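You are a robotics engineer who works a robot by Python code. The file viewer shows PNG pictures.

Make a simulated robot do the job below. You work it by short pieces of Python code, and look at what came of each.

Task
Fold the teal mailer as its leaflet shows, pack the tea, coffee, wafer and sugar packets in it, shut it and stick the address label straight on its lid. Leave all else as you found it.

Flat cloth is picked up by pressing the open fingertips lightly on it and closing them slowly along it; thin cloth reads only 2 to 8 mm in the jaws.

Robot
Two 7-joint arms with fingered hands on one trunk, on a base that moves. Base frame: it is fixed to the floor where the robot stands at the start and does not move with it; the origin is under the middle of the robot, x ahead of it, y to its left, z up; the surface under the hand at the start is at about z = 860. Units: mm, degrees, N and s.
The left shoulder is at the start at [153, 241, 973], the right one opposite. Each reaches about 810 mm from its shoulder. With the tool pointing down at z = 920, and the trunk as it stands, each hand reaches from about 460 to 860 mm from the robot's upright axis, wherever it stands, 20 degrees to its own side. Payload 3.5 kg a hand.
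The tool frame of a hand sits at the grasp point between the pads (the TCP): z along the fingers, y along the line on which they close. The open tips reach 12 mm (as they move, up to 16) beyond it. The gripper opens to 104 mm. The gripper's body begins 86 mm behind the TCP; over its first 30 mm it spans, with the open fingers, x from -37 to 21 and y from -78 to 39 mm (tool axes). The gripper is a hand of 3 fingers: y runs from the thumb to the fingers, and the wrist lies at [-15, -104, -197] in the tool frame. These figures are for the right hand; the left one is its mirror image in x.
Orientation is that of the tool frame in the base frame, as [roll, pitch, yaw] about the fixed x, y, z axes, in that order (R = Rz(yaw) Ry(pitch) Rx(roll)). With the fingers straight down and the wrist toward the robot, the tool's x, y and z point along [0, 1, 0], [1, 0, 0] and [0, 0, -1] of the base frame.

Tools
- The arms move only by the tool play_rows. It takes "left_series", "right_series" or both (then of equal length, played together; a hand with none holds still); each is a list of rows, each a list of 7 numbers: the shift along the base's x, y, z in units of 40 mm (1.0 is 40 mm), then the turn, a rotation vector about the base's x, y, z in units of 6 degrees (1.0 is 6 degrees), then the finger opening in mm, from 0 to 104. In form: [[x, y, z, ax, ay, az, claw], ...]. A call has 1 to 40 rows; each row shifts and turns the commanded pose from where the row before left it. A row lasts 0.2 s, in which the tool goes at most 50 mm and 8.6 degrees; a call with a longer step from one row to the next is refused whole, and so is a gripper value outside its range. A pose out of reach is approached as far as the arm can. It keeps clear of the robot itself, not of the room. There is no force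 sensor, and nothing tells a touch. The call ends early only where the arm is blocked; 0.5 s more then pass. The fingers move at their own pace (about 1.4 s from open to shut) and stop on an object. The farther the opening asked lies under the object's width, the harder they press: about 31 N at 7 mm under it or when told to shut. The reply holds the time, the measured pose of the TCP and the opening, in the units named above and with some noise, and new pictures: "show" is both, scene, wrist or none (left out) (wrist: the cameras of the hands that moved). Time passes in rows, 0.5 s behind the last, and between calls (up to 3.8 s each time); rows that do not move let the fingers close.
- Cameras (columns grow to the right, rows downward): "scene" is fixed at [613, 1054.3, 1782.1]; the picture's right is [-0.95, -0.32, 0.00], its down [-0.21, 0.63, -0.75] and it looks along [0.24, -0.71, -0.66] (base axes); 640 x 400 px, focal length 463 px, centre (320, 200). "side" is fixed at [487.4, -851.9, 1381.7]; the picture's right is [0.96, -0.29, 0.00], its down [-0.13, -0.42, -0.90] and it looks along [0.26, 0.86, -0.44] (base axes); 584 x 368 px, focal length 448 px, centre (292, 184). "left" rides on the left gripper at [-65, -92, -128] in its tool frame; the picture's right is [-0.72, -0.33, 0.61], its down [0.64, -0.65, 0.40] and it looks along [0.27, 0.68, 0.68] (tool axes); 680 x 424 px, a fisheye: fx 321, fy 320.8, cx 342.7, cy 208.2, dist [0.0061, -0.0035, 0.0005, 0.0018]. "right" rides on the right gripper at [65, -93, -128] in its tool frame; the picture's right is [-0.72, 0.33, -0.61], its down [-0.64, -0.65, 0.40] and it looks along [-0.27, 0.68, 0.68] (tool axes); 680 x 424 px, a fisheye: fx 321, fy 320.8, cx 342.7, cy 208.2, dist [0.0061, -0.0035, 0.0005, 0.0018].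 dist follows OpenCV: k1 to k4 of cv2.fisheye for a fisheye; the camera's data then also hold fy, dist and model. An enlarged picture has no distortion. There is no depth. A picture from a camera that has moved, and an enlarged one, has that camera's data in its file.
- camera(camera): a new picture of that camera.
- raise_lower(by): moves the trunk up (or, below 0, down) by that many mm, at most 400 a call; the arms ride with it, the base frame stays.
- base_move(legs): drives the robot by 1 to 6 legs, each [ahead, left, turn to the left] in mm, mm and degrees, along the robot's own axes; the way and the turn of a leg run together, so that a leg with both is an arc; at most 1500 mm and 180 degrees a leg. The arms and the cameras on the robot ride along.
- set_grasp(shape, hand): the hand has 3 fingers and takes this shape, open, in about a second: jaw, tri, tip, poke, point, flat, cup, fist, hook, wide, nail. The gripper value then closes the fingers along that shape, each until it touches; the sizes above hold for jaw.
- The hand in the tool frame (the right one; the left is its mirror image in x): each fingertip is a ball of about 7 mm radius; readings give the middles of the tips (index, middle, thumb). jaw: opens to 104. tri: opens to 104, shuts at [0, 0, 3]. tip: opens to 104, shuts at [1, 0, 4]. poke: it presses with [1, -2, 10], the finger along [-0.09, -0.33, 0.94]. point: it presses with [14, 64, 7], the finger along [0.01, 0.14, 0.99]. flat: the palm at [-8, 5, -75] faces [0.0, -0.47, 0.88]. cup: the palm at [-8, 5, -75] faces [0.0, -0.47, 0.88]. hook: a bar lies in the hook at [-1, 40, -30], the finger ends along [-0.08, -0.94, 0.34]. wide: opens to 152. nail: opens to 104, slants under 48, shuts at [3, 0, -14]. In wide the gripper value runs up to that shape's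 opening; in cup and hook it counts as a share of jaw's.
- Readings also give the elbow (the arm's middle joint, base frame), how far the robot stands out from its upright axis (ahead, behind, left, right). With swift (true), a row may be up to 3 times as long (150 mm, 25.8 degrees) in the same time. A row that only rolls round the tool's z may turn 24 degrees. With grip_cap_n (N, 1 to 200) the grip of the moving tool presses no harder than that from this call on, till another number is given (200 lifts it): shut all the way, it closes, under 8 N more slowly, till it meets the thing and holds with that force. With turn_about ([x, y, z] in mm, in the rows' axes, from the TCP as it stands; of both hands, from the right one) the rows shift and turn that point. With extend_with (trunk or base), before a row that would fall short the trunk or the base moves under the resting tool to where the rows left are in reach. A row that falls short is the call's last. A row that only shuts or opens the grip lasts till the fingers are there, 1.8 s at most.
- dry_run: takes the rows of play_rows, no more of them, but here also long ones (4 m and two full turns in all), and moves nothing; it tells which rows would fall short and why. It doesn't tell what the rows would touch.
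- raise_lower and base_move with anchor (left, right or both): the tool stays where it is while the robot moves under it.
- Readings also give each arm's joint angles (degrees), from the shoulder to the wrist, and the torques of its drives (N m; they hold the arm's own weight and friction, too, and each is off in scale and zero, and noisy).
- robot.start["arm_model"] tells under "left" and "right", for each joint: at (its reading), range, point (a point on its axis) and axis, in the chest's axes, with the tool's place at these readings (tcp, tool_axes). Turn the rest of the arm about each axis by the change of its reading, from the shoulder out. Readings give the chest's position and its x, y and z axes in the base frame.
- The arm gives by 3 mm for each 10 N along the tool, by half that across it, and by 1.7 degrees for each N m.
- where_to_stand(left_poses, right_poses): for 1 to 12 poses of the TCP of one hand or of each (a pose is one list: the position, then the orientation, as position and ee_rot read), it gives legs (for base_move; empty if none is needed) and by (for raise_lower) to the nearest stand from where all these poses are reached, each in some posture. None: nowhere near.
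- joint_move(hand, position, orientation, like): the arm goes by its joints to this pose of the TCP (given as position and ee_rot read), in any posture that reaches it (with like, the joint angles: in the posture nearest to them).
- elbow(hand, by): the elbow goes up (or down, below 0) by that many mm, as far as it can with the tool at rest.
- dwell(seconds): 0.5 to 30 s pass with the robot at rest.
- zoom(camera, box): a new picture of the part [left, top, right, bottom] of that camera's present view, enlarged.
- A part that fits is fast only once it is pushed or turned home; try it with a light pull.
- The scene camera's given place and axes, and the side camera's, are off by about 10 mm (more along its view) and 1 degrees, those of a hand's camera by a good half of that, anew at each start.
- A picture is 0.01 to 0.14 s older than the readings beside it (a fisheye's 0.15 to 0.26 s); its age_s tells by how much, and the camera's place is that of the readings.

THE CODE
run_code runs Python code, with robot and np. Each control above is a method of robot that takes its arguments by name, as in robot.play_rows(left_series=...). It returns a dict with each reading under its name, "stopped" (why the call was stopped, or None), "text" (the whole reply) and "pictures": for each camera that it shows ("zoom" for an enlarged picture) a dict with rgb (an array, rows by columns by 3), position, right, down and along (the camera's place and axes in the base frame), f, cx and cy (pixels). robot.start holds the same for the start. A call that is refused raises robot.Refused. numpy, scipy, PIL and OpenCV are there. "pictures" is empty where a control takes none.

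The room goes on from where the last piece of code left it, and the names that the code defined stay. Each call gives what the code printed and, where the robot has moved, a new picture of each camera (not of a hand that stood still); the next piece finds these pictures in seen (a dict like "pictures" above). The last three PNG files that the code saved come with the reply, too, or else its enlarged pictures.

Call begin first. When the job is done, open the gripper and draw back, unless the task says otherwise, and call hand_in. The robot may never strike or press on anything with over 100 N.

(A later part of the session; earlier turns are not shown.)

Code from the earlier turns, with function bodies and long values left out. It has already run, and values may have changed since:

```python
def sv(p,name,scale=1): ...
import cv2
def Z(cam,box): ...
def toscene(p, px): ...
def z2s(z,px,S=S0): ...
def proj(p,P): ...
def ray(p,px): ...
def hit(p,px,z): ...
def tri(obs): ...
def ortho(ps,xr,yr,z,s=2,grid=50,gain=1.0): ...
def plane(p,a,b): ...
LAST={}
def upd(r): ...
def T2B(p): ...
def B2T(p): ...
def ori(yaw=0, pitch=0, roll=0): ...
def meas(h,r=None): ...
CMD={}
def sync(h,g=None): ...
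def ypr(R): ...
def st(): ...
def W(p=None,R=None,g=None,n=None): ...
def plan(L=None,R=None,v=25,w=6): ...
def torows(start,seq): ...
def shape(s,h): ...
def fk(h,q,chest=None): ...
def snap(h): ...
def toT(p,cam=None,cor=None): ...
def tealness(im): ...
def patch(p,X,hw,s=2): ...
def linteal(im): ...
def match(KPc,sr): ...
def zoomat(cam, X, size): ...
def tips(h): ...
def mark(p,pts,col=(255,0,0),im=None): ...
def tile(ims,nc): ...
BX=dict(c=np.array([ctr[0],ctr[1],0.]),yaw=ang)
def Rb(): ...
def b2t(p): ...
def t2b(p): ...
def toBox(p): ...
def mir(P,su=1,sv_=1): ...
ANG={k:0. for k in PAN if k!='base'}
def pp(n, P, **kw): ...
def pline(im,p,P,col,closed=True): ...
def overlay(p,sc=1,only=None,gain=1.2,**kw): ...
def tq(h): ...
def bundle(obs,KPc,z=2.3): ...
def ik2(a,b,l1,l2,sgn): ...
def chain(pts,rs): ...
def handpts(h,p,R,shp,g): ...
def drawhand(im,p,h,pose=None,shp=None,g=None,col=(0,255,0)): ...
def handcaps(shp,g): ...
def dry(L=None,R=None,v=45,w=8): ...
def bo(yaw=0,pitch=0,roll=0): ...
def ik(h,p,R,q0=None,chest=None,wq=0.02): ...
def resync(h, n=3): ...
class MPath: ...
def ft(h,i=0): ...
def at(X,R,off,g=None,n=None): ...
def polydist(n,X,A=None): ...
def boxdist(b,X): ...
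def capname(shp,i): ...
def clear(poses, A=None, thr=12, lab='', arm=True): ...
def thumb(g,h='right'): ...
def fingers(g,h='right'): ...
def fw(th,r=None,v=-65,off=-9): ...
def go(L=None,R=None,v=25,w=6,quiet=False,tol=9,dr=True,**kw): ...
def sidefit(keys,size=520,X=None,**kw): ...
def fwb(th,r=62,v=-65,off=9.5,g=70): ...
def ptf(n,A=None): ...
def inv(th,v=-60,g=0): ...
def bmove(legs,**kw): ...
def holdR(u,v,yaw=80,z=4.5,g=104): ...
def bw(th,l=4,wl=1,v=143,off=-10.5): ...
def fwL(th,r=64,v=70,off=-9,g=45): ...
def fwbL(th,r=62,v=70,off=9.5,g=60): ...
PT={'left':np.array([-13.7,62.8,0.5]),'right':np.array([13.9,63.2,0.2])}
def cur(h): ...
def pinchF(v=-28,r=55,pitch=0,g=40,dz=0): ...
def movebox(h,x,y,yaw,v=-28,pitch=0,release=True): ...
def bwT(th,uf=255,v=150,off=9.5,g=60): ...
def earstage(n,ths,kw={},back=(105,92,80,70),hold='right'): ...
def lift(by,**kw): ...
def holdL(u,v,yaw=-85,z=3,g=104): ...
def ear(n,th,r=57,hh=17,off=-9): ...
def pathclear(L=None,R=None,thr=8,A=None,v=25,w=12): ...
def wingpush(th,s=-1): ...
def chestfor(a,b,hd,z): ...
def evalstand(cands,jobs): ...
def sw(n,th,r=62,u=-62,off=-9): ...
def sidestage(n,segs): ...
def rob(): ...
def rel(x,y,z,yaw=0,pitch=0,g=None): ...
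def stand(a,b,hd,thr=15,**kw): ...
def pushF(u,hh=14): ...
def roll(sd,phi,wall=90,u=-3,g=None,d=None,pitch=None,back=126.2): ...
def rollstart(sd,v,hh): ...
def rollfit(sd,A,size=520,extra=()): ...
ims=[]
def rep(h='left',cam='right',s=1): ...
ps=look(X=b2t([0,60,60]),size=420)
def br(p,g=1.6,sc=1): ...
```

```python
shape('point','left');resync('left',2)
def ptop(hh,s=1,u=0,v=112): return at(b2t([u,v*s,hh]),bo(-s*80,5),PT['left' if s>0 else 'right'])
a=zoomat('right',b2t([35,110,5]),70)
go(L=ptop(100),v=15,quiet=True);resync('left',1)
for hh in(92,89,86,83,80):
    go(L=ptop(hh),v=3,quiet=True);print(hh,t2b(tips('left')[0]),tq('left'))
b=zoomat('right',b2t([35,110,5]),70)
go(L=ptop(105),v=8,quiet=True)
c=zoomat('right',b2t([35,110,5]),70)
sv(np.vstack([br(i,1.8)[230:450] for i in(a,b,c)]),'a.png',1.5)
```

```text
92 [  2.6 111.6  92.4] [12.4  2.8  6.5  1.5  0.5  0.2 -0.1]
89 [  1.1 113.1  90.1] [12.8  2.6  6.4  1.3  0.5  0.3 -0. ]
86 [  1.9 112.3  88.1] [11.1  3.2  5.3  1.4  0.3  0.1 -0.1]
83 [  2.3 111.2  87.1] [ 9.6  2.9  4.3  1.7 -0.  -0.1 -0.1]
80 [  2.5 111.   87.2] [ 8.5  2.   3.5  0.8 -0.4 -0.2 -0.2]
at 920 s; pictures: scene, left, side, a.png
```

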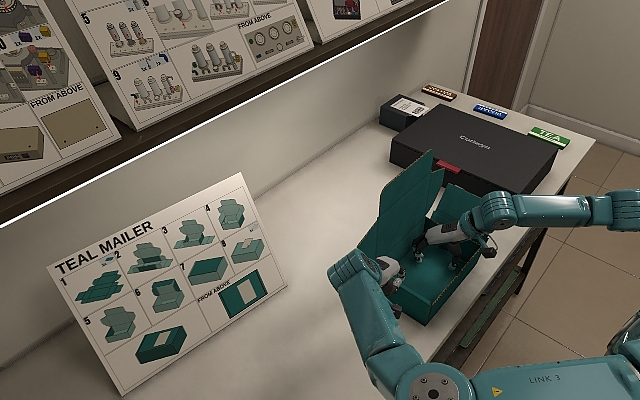

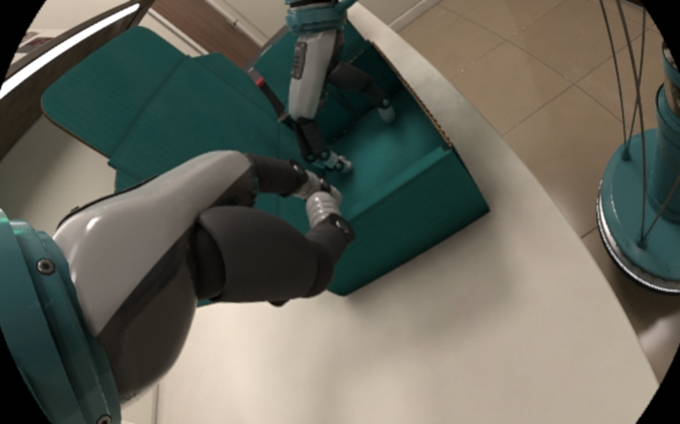

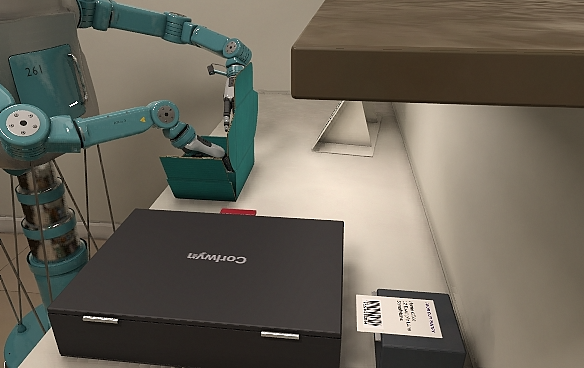

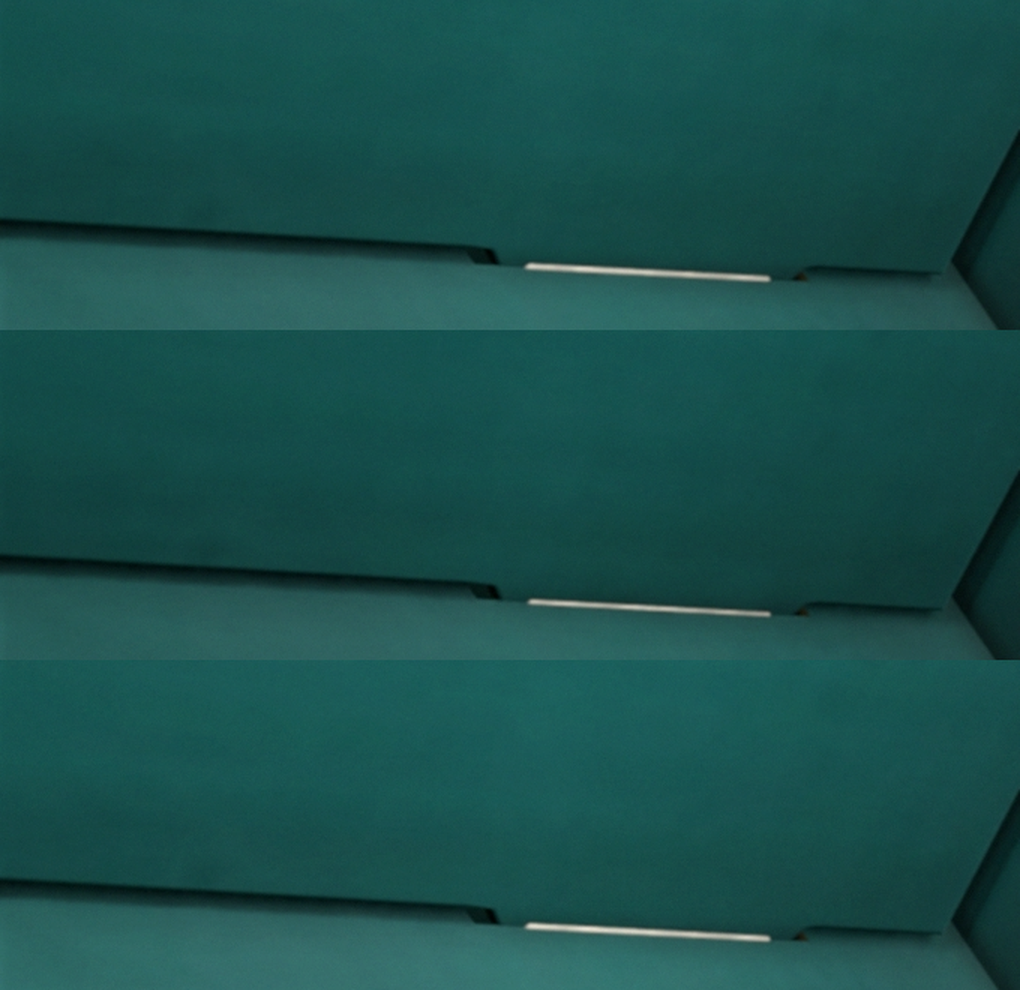

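```python
L=[W(CMD['left'][0]+[0,40,60]),rel(430,250,230,-20,0)];R=[W(CMD['right'][0]+[0,0,40]),W(CMD['right'][0]+[-15,0,190]),rel(410,-250,240,30,5)]
pathclear(L,R,thr=6)
go(L=L,R=R,v=18,quiet=True,tol=16);shape('jaw','left')
stand(-440,0,-10);stand(-440,0,10);stand(-395,0,10,anchor='both');resync('left',2);resync('right',1)
ps=look(X=b2t([0,0,70]),size=600);fit(ps,['sl','sr','tr','f','b','efr','ebr'],radii=(12,7,3));sv(tile([overlay(p) for p in ps[2:]],2),'a.png')
def rollstart(sd,v,hh,g=104):
    s=1 if sd=='l' else -1;return at(b2t([-3,s*v,hh]),bo(-s*90,24),fingers(g,'left' if s>0 else 'right'),g)
Hl=W(b2t([-2,50,5]),bo(-20),66)
for w,A in[(rollstart('r',232,128,70),{}),(rollstart('r',175,131,100),dict(sr=74)),roll('r',0),roll('r',90)]:
    clear({'right':(w['p'],w['R'],'jaw',w['g']),'left':(Hl['p']+[0,0,10],Hl['R'],'jaw',66)},A,thr=22)
```

```text
0 R-base:I3=4,M3=4,T3=6
base None [-444.2   -2.4] -9.7 chest [-416.2   -8.5  415.4]
base None [-437.3   -0.7] 10.0 chest [-409.7    4.6  414.2]
base None [-392.9    0.1] 9.8 chest [-367.6    5.7  414.1]
fit {'x': 137.1, 'y': 19.8, 'yaw': -0.2, 'sl': 89.2, 'sr': 60.8, 'tr': 2.0, 'f': 89.4, 'b': 87.6, 'efr': 89.4, 'ebr': 93.7} med 0.65 [270, 374, 320, 280]
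 R-case:T2=14,T3=16 | L-base:I2=9,I3=1,M2=9,M3=1,T2=18,T3=2 | L-f:T1=21,T2=20 | L-b:M1=14,M2=15,M3=20 | L-table:I2=12,I3=4,M2=12,M3=4,T2=20,T3=5
 R-ir:I2=9,I3=10,M2=9,M3=10 | L-base:I2=9,I3=1,M2=9,M3=1,T2=18,T3=2 | L-f:T1=21,T2=20 | L-b:M1=14,M2=15,M3=20 | L-table:I2=12,I3=4,M2=12,M3=4,T2=20,T3=5
 R-ir:I1=20,I2=1,I3=1,M1=20,M2=1,M3=1 | L-base:I2=9,I3=1,M2=9,M3=1,T2=18,T3=2 | L-f:T1=21,T2=20 | L-b:M1=14,M2=15,M3=20 | L-table:I2=12,I3=4,M2=12,M3=4,T2=20,T3=5
 R-efr:T3=8 | R-ebr:T3=16 | R-sr:T2=13,T3=4 | R-tr:T2=13,T3=7 | R-ir:I2=11,I3=0,M2=11,M3=0,T2=17,T3=13 | L-base:I2=9,I3=1,M2=9,M3=1,T2=18,T3=2 | L-f:T1=21,T2=20 | L-b:M1=14,M2=15,M3=20 | L-table:I2=12,I3=4,M2=12,M3=4,T2=20,T3=5
at 935 s; pictures: scene, right, left, side, a.png
```

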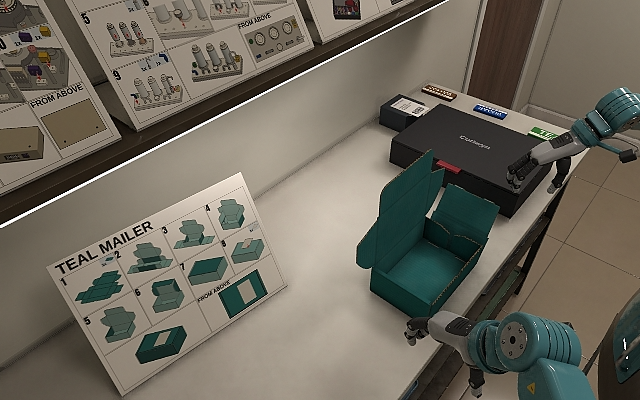

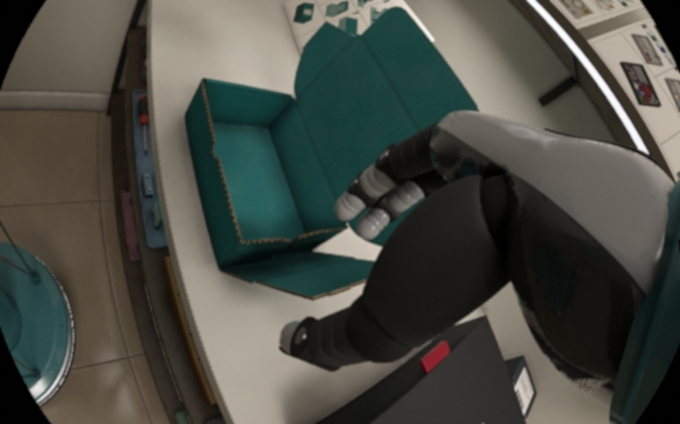

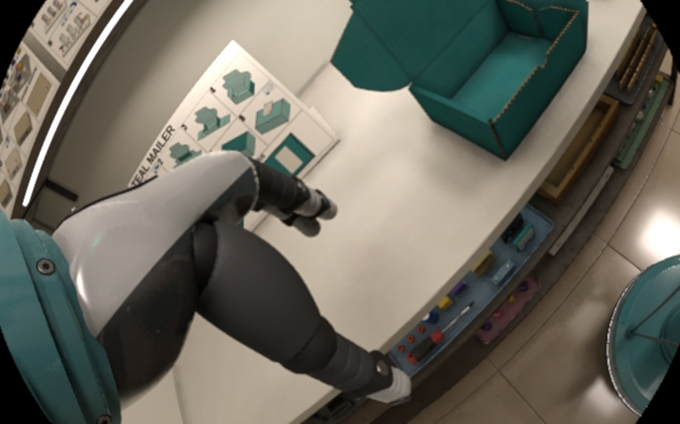

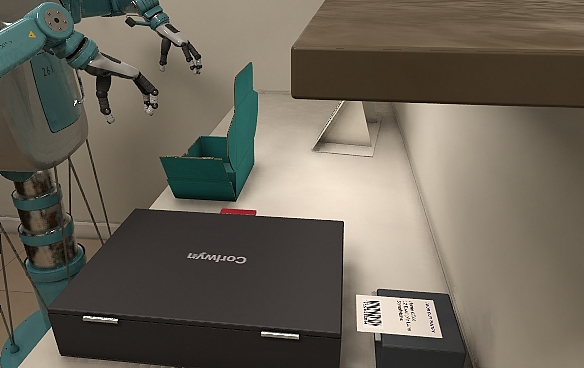

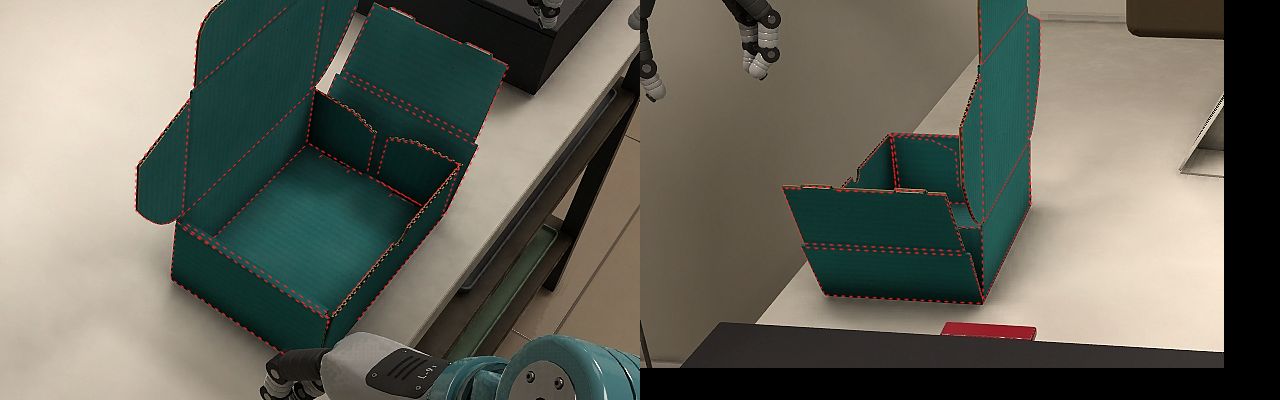

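```python
w0=rollstart('r',230,130,64)
R=[W(w0['p']+[-20,-5,90],w0['R'],64),w0];L=[W(Hl['p']+[-15,0,190],Hl['R'],66),W(Hl['p']+[0,0,30])]
pathclear(L,R,thr=9)
go(L=L,R=R,v=20,quiet=True);resync('left',1);resync('right',1)
go(L=Hl,v=7,quiet=True,tol=16);print(tq('left'))
go(R=[rollstart('r',200,131,64),rollstart('r',170,131,95),roll('r',0)[0]],v=7,quiet=True,grip_cap_n=25)
ps=rollfit('r',roll('r',0)[1]);ims=[];c0=BX['c'].copy()
for seg in((12,24,35,45),(57,70,82,92),(103,112,122)):
    go(R=[roll('r',p)[0] for p in seg],v=6,quiet=True);print(tq('right'),LAST['right_finger_gap'],t2b(tips('right')).ravel())
    ps=rollfit('r',roll('r',seg[-1])[1],size=420);ims=[overlay(ps[2]),overlay(ps[0])];sv(tile(ims,2),'a.png')
    assert np.linalg.norm(BX['c']-c0)<4 and abs(ANG['ir']-seg[-1]/2)<12
```

```text
0 R IK e=0 q=[26, 76, -13, 140, 73, -65, 21]
[ 8.4  0.6  1.3  0.6  0.2 -0.4 -0.2]
fit {'x': 137.7, 'y': 19.2, 'yaw': -0.2, 'sr': 88.4, 'ir': 7.6, 'f': 89.0, 'b': 87.8} med 0.54 [124, 77, 228, 170]
[9.5 4.  3.4 4.9 0.5 0.1 0.1] 95.4 [ -13.9  -83.7  128.3    3.2  -82.7  130.5   -6.9 -179.8   90.1]
fit {'x': 137.7, 'y': 18.7, 'yaw': -0.3, 'sr': 89.3, 'ir': 25.7, 'f': 88.8, 'b': 87.8} med 0.70 [125, 101, 195, 165]
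[9.5 3.5 3.5 4.7 0.4 0.3 0. ] 58.3 [ -14.2  -56.3   91.9    2.9  -56.1   91.8   -7.  -126.    71. ]
fit {'x': 137.7, 'y': 19.9, 'yaw': -0.2, 'sr': 89.7, 'ir': 44.3, 'f': 87.8, 'b': 87.9} med 0.78 [115, 169, 151, 216]
[9.4 2.5 3.9 4.9 0.5 0.3 0. ] 53.2 [ -12.9  -58.5   62.3    3.4  -58.1   61.1   -7.2 -127.8   56.6]
fit {'x': 137.3, 'y': 18.8, 'yaw': 0.1, 'sr': 89.6, 'ir': 57.0, 'f': 88.8, 'b': 88.0} med 0.78 [91, 195, 148, 208]
at 954 s; pictures: scene, right, left, side, a.png
```

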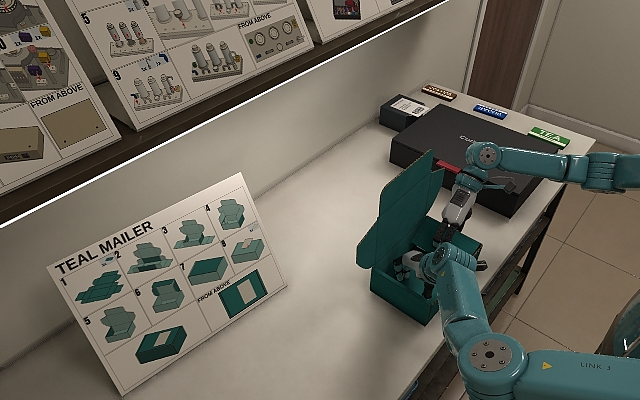

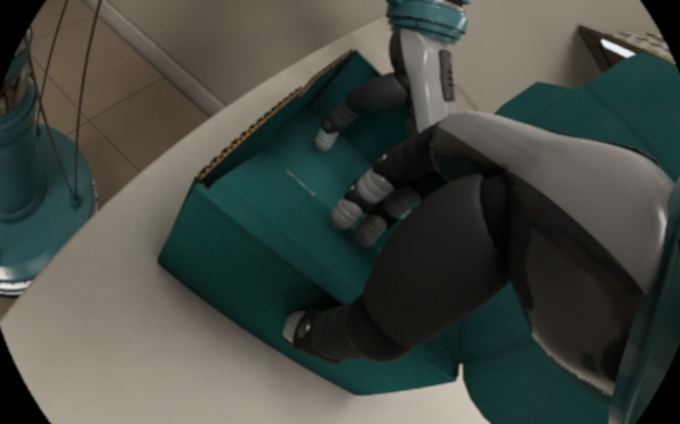

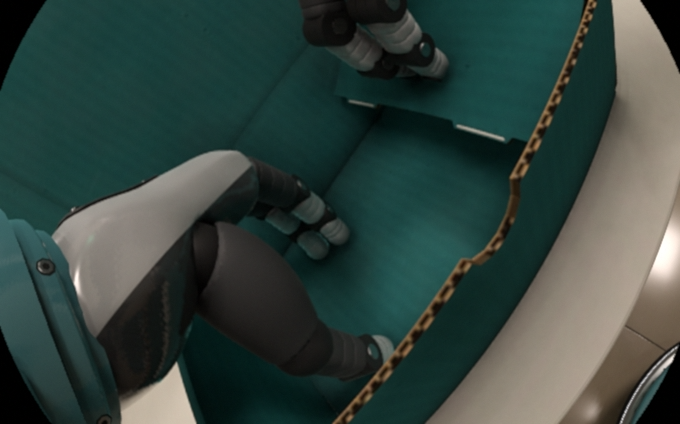

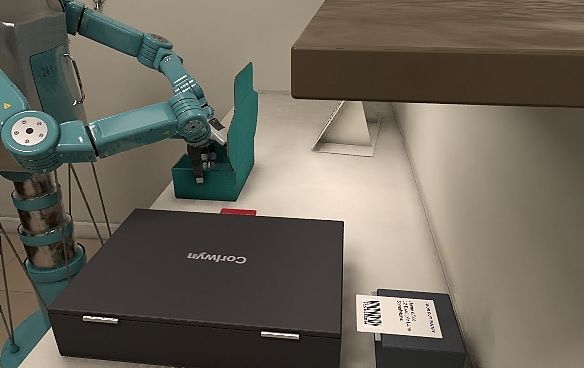

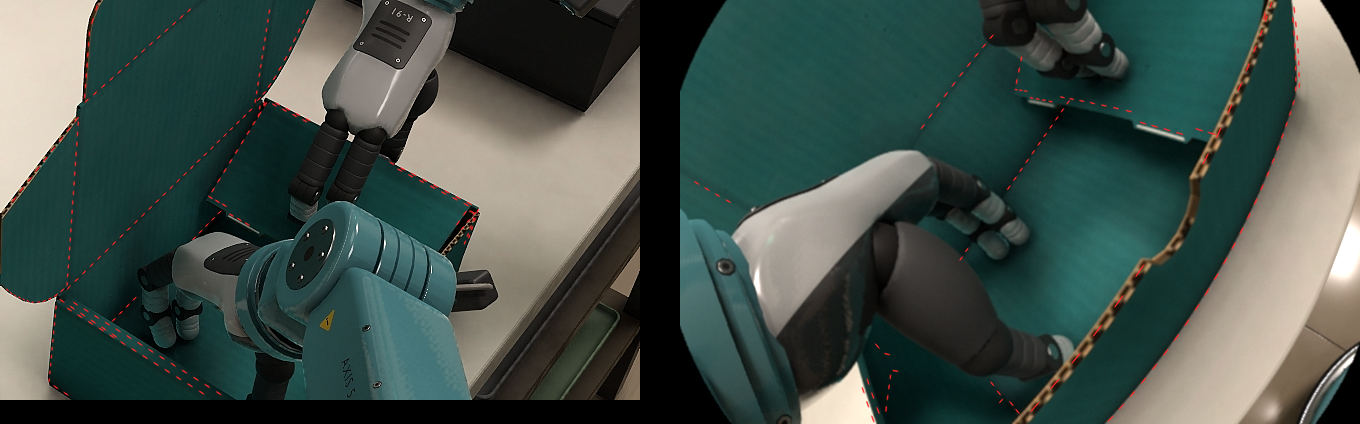

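```python
ims=[]
def rep(h='right',cam='left',s=-1):
    upd(robot.dwell(seconds=0.8));print(tq(h),LAST[h+'_finger_gap'],t2b(tips(h)).ravel());ims.append(zoomat(cam,b2t([10,108*s,15]),150))
go(R=[roll('r',133,d=58)[0],roll('r',142,d=60)[0],roll('r',150,d=62)[0],roll('r',157,d=63,pitch=0)[0],roll('r',163,d=64,pitch=0)[0]],v=7,quiet=True);rep()
go(R=W(b2t([-4,-111,21]),bo(90,0),0),v=3,quiet=True,grip_cap_n=40);rep();rep()
sv(tile([br(i,1.7,.8) for i in ims],3),'a.png')
```

```text
[9.7 2.3 3.8 4.7 0.5 0.3 0. ] 27.9 [ -12.5  -82.7   23.4    4.4  -82.5   22.6   -7.  -126.    23.7]
[11.1  0.8  4.2  5.   0.5  1.2  0. ] 15.0 [  -8.6 -102.1   21.9    4.3 -101.    22.5   -6.1 -119.6   22.9]
[10.3  1.1  3.8  5.1  0.4  1.3  0. ] 14.9 [  -8.2 -101.8   21.8    4.7 -100.7   22.6   -5.7 -119.3   22.8]
at 960 s; pictures: scene, right, side, a.png
```

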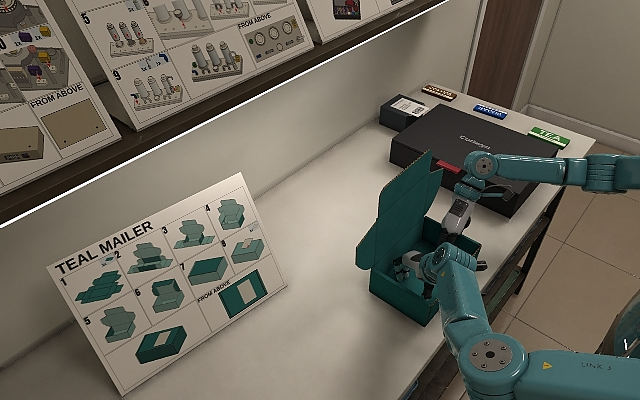

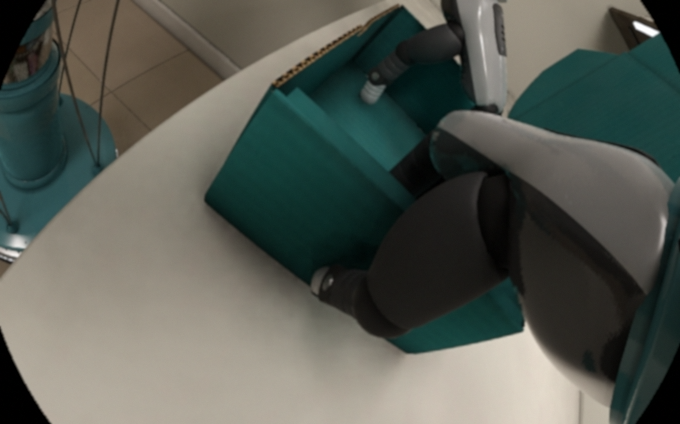

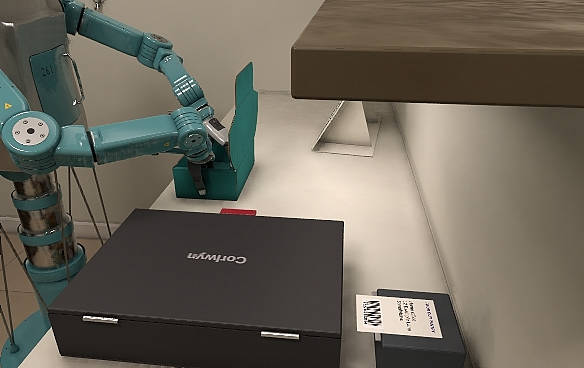

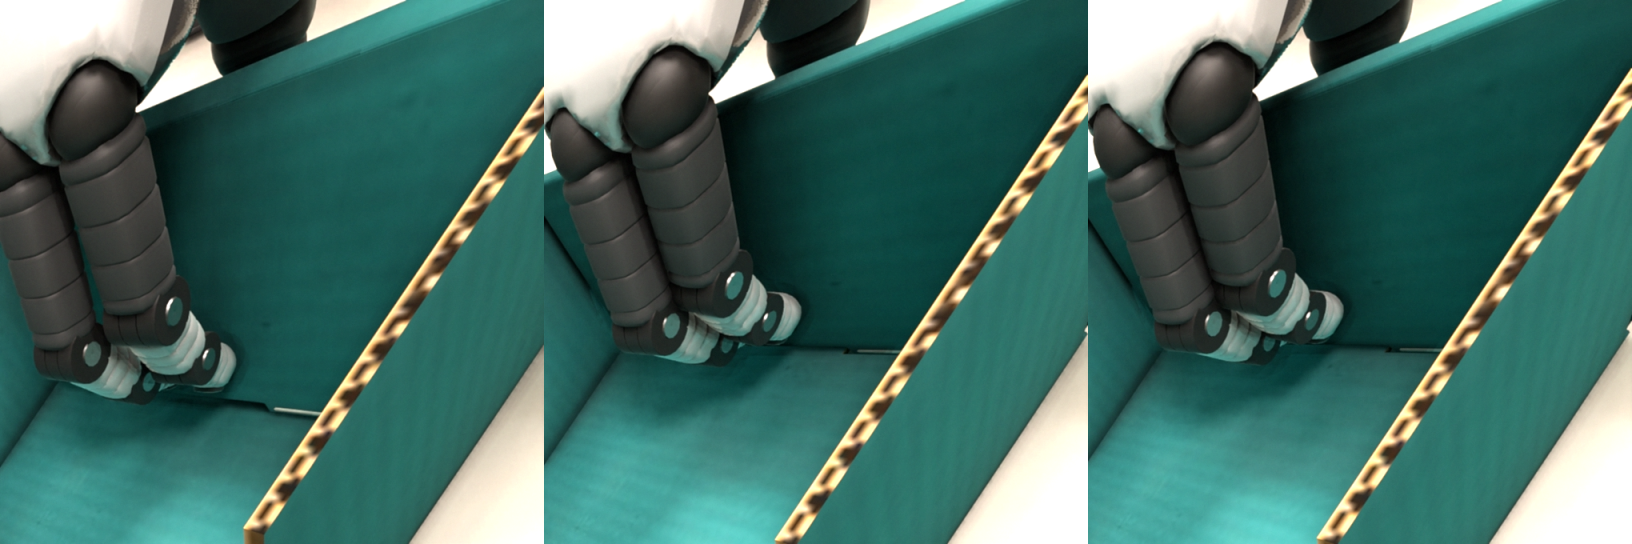

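```python
go(R=W(g=40),quiet=True);upd(robot.dwell(seconds=0.5))
go(R=[W(CMD['right'][0]+[0,0,95]),W(CMD['right'][0]+[-30,-70,160],bo(70,0))],v=12,quiet=True)
a=br(zoomat('left',b2t([25,-110,10]),110),1.6)[200:480]
go(L=[W(CMD['left'][0]+[0,0,40]),W(CMD['left'][0]+[-15,0,130]),W(b2t([-30,60,150]),bo(-30,-10))],R=[None,None,W(b2t([-30,-130,170]),bo(35,-10))],v=16,quiet=True,tol=16)
ANG.update(sr=90,tr=90,ir=90,efr=90,ebr=90);ps=look(X=b2t([0,0,60]),size=480);fit(ps,['sl','sr','f','b'],radii=(8,5,3))
sv(a,'a.png',1.3);sv(tile([br(zoomat('left',b2t([0,-110,25]),200),1.6),br(zoomat('right',b2t([0,110,25]),200),1.7)],2),'b.png')
```

```text
fit {'x': 136.3, 'y': 22.8, 'yaw': 0.2, 'sl': 86.3, 'sr': 88.3, 'f': 89.7, 'b': 87.3} med 0.73 [264, 242, 149, 261]
at 969 s; pictures: scene, right, left, side, a.png, b.png
```

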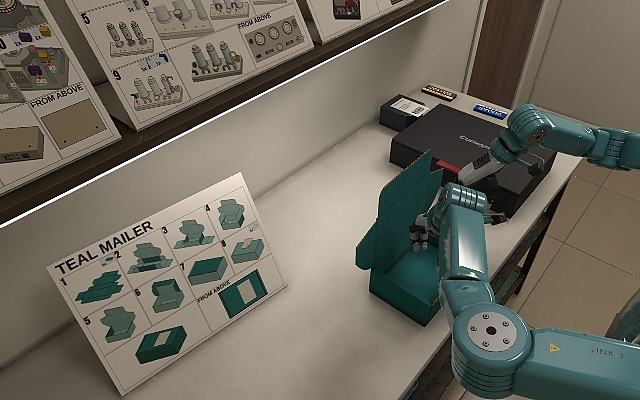

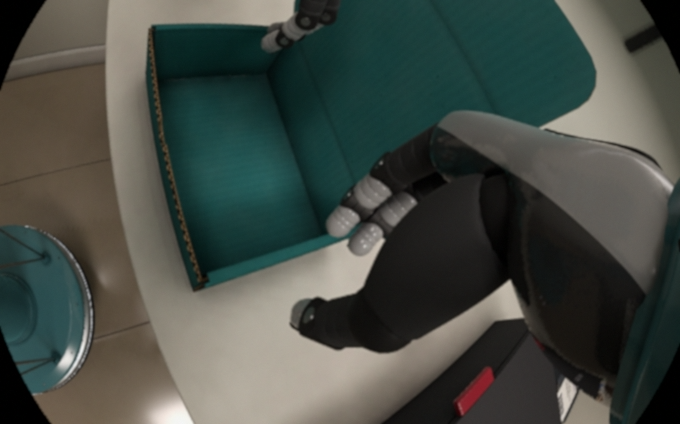

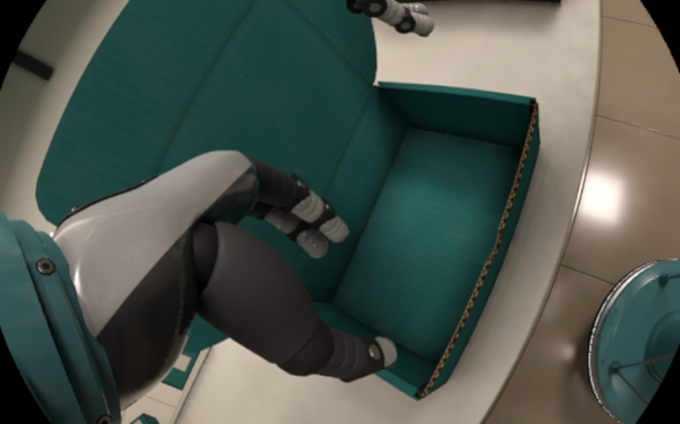

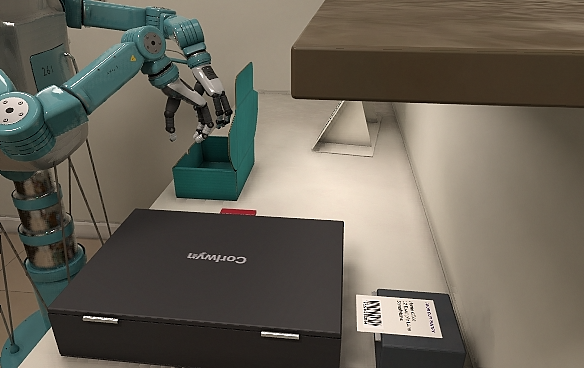

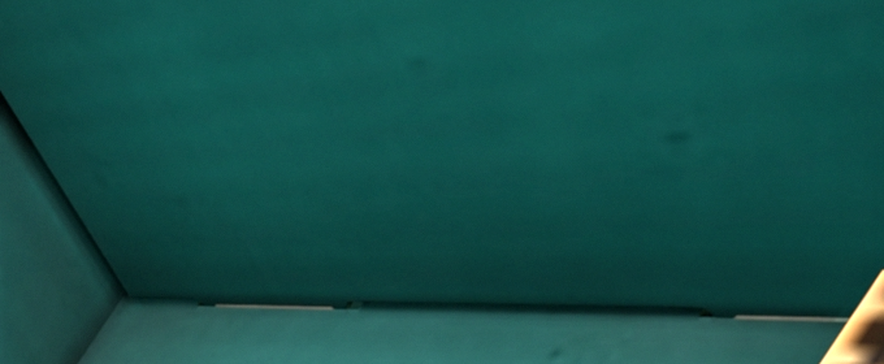

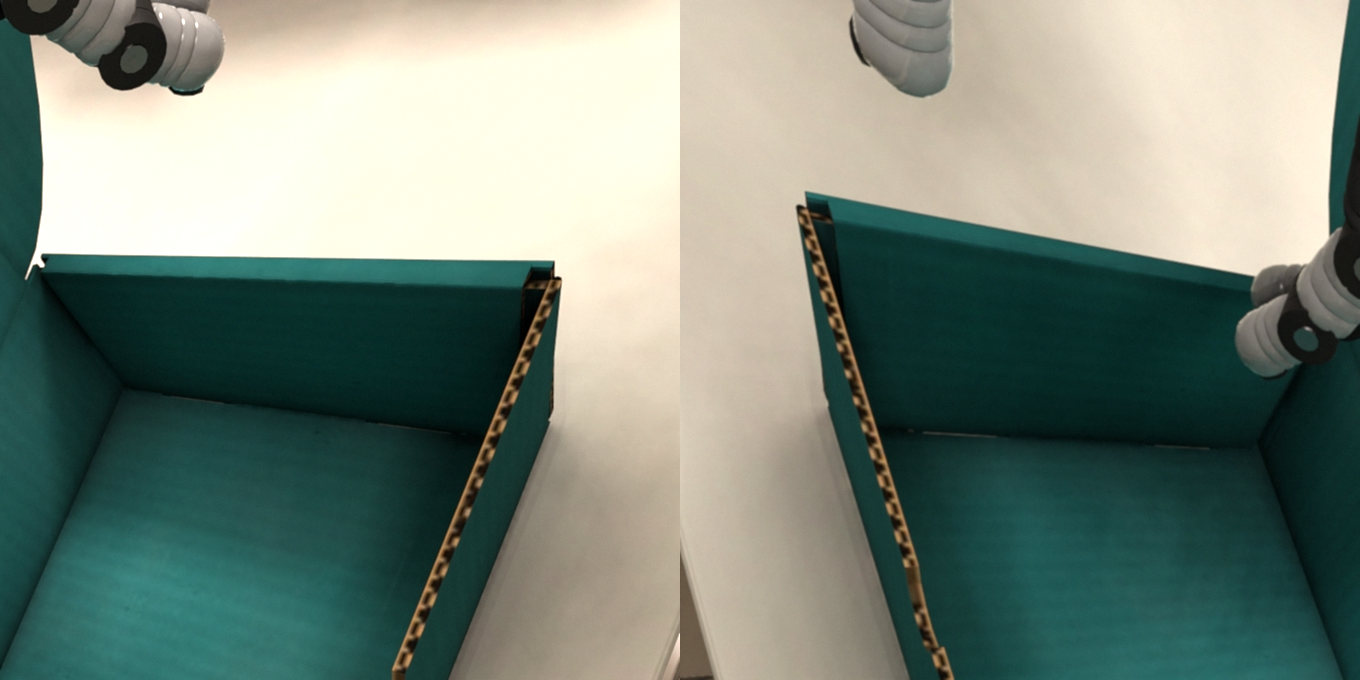

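```python
go(L=rel(400,250,260,-10,0,104),R=rel(400,-250,260,10,0,104),v=22,quiet=True)
stand(-460,0,0);stand(-460,-560,0);stand(-360,-560,0)
resync('left',2);resync('right',1)
go(L=W([200,-480,260],ori(-25,-5)),R=W([200,-900,260],ori(15,-5)),v=25)
pl=toT(snap('left'));pr=toT(snap('right'));V1=[pl,pr]
sv(ortho(pr,(0,720),(-980,-400),10,s=1.6),'a.png')
```

```text
base None [-461.5   -1.9] 0.0 chest [-432.1   -0.8  413.4]
base None [-455.4 -575.1] 0.6 chest [-427.6 -573.   413.8]
base None [-358.8 -559.8] 0.8 chest [-331.7 -558.5  414. ]
L [ 200.2 -481.7  259.7] ypr [-25.2  -5.    0.1] gap 102.2 jaw | err [ 0.2 -1.7 -0.3] 0.2deg | q [ 93  26 -78  87  70 -75  36]
R [ 200.3 -898.3  261.1] ypr [15.2 -4.9 -0.1] gap 103.1 jaw | err [0.3 1.7 1.1] 0.2deg | q [ 64  49 -33  89  62 -90   8]
at 984 s; pictures: scene, right, left, side, a.png
```

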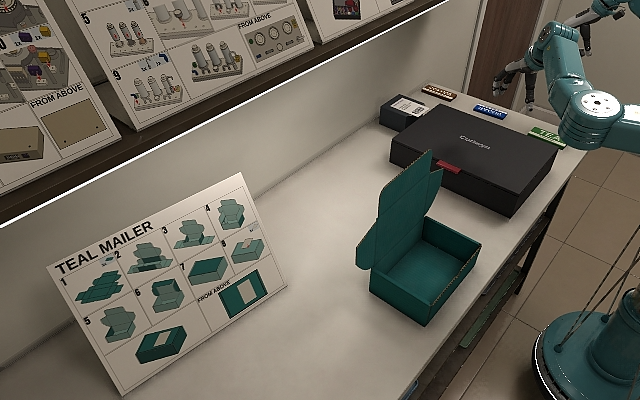

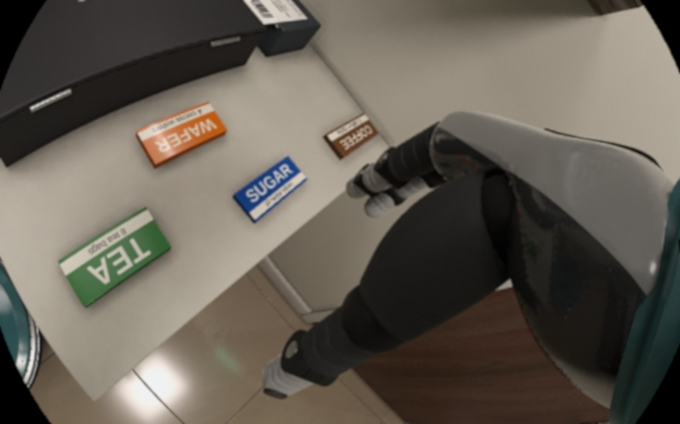

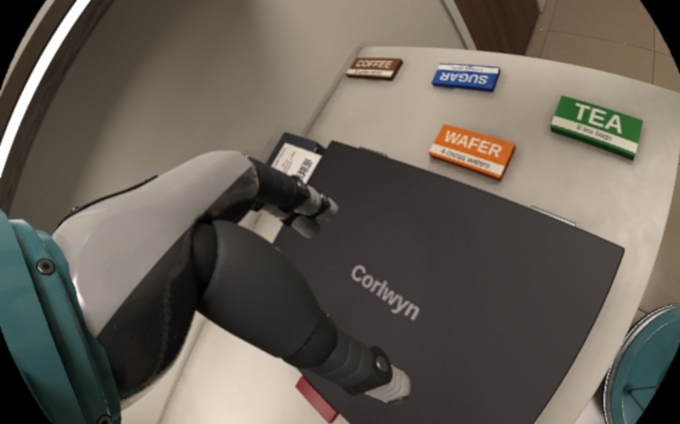

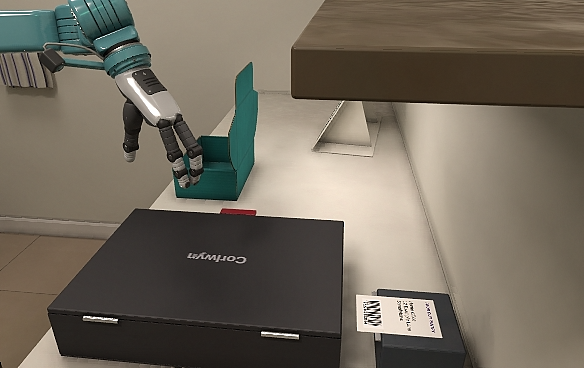

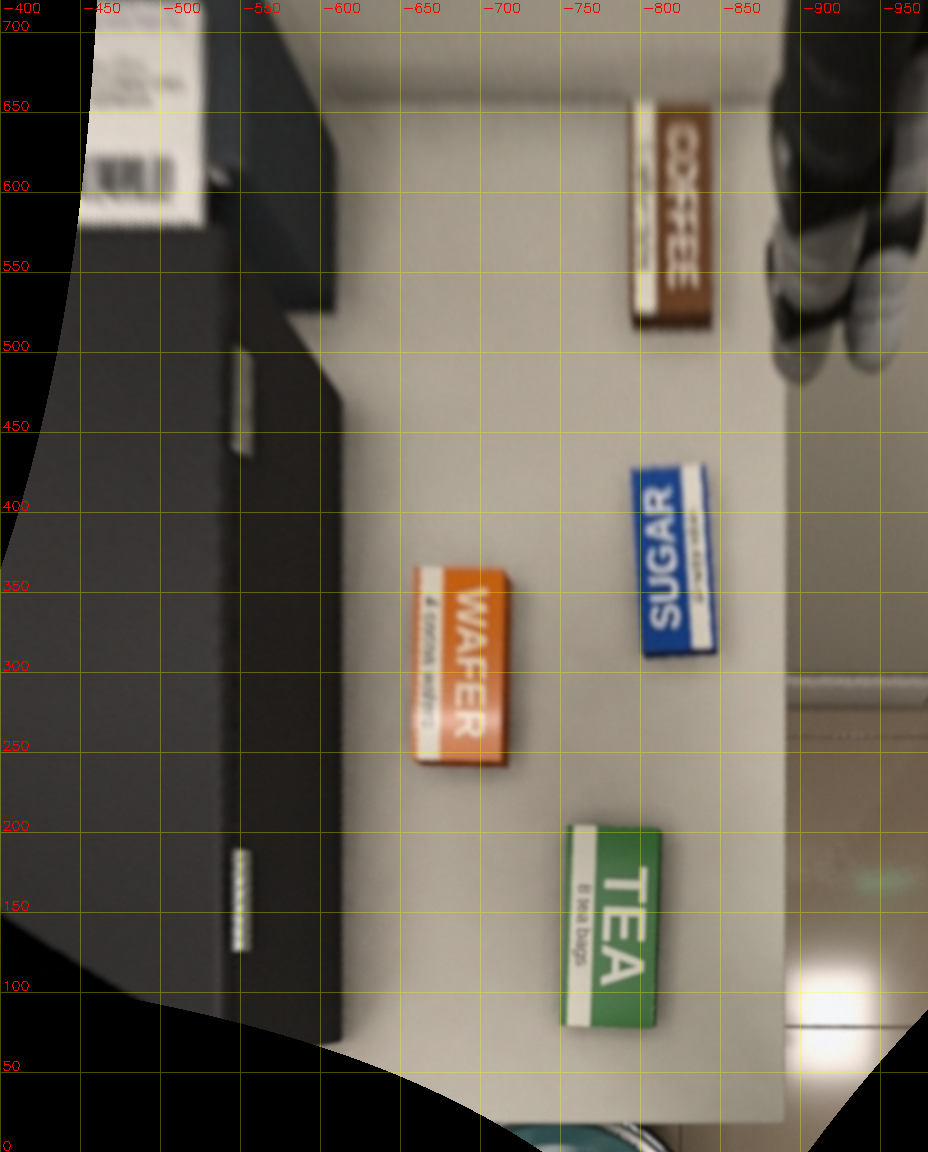

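```python
import inspect
ps=[toT(snap(h)) for h in('left','right')]
sc=snap('scene');sd=snap('side')
sv(tile([br(ps[0],1.3),br(ps[1],1.3)],2),'a.png');sv(tile([sc,sd],2),'b.png',1.3)
st()
```

```text
L [ 200.2 -481.7  259.7] ypr [-25.2  -5.    0.1] gap 102.2 jaw | err [ 0.2 -1.7 -0.3] 0.2deg | q [ 93  26 -78  87  70 -75  36]
R [ 200.3 -898.3  261.1] ypr [15.2 -4.9 -0.1] gap 103.1 jaw | err [0.3 1.7 1.1] 0.2deg | q [ 64  49 -33  89  62 -90   8]
at 984 s; pictures: a.png, b.png
```

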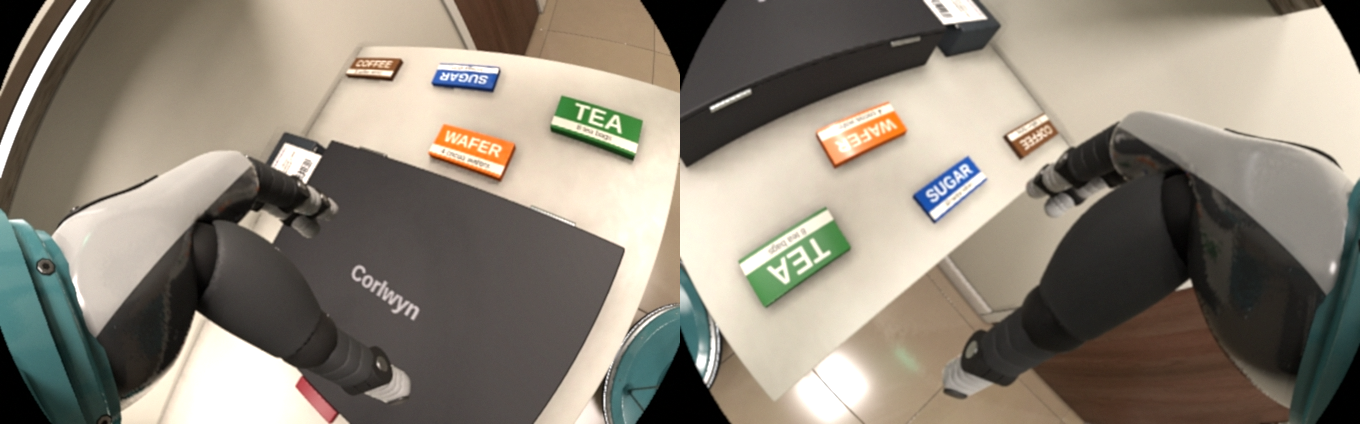

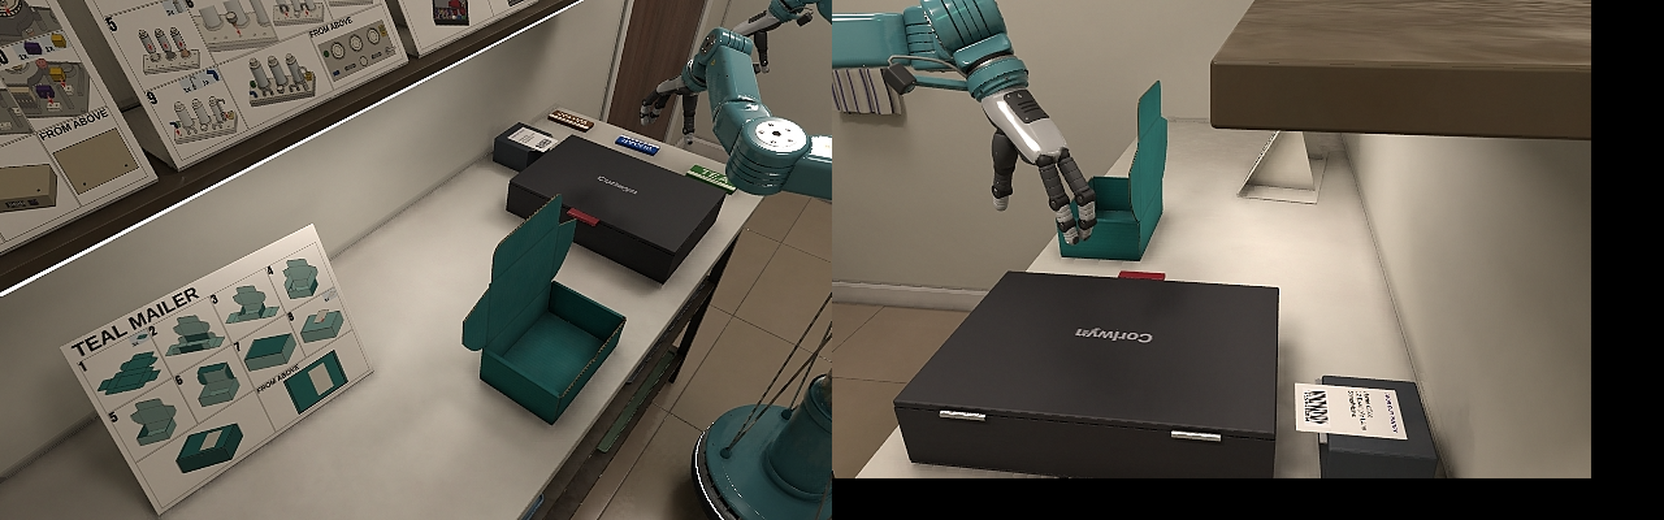

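```python
PK={'tea':(141,-781),'wafer':(304,-688),'sugar':(370,-821),'coffee':(585,-820)}
Z={}
for k,(a,b) in PK.items():
    Z[k]=[zoomat(c,[a,b,10],230) for c in('left','right','scene')]
sv(tile([Z['tea'][0],Z['tea'][1],Z['wafer'][0],Z['wafer'][1]],2),'a.png')
sv(tile([Z['sugar'][0],Z['sugar'][1],Z['coffee'][0],Z['coffee'][1]],2),'b.png')
sv(tile([Z[k][2] for k in PK],2),'c.png')
print([z['rgb'].shape for z in Z['tea']])
```

```text
[(680, 680, 3), (680, 680, 3), (400, 640, 3)]
at 984 s; pictures: a.png, b.png, c.png
```

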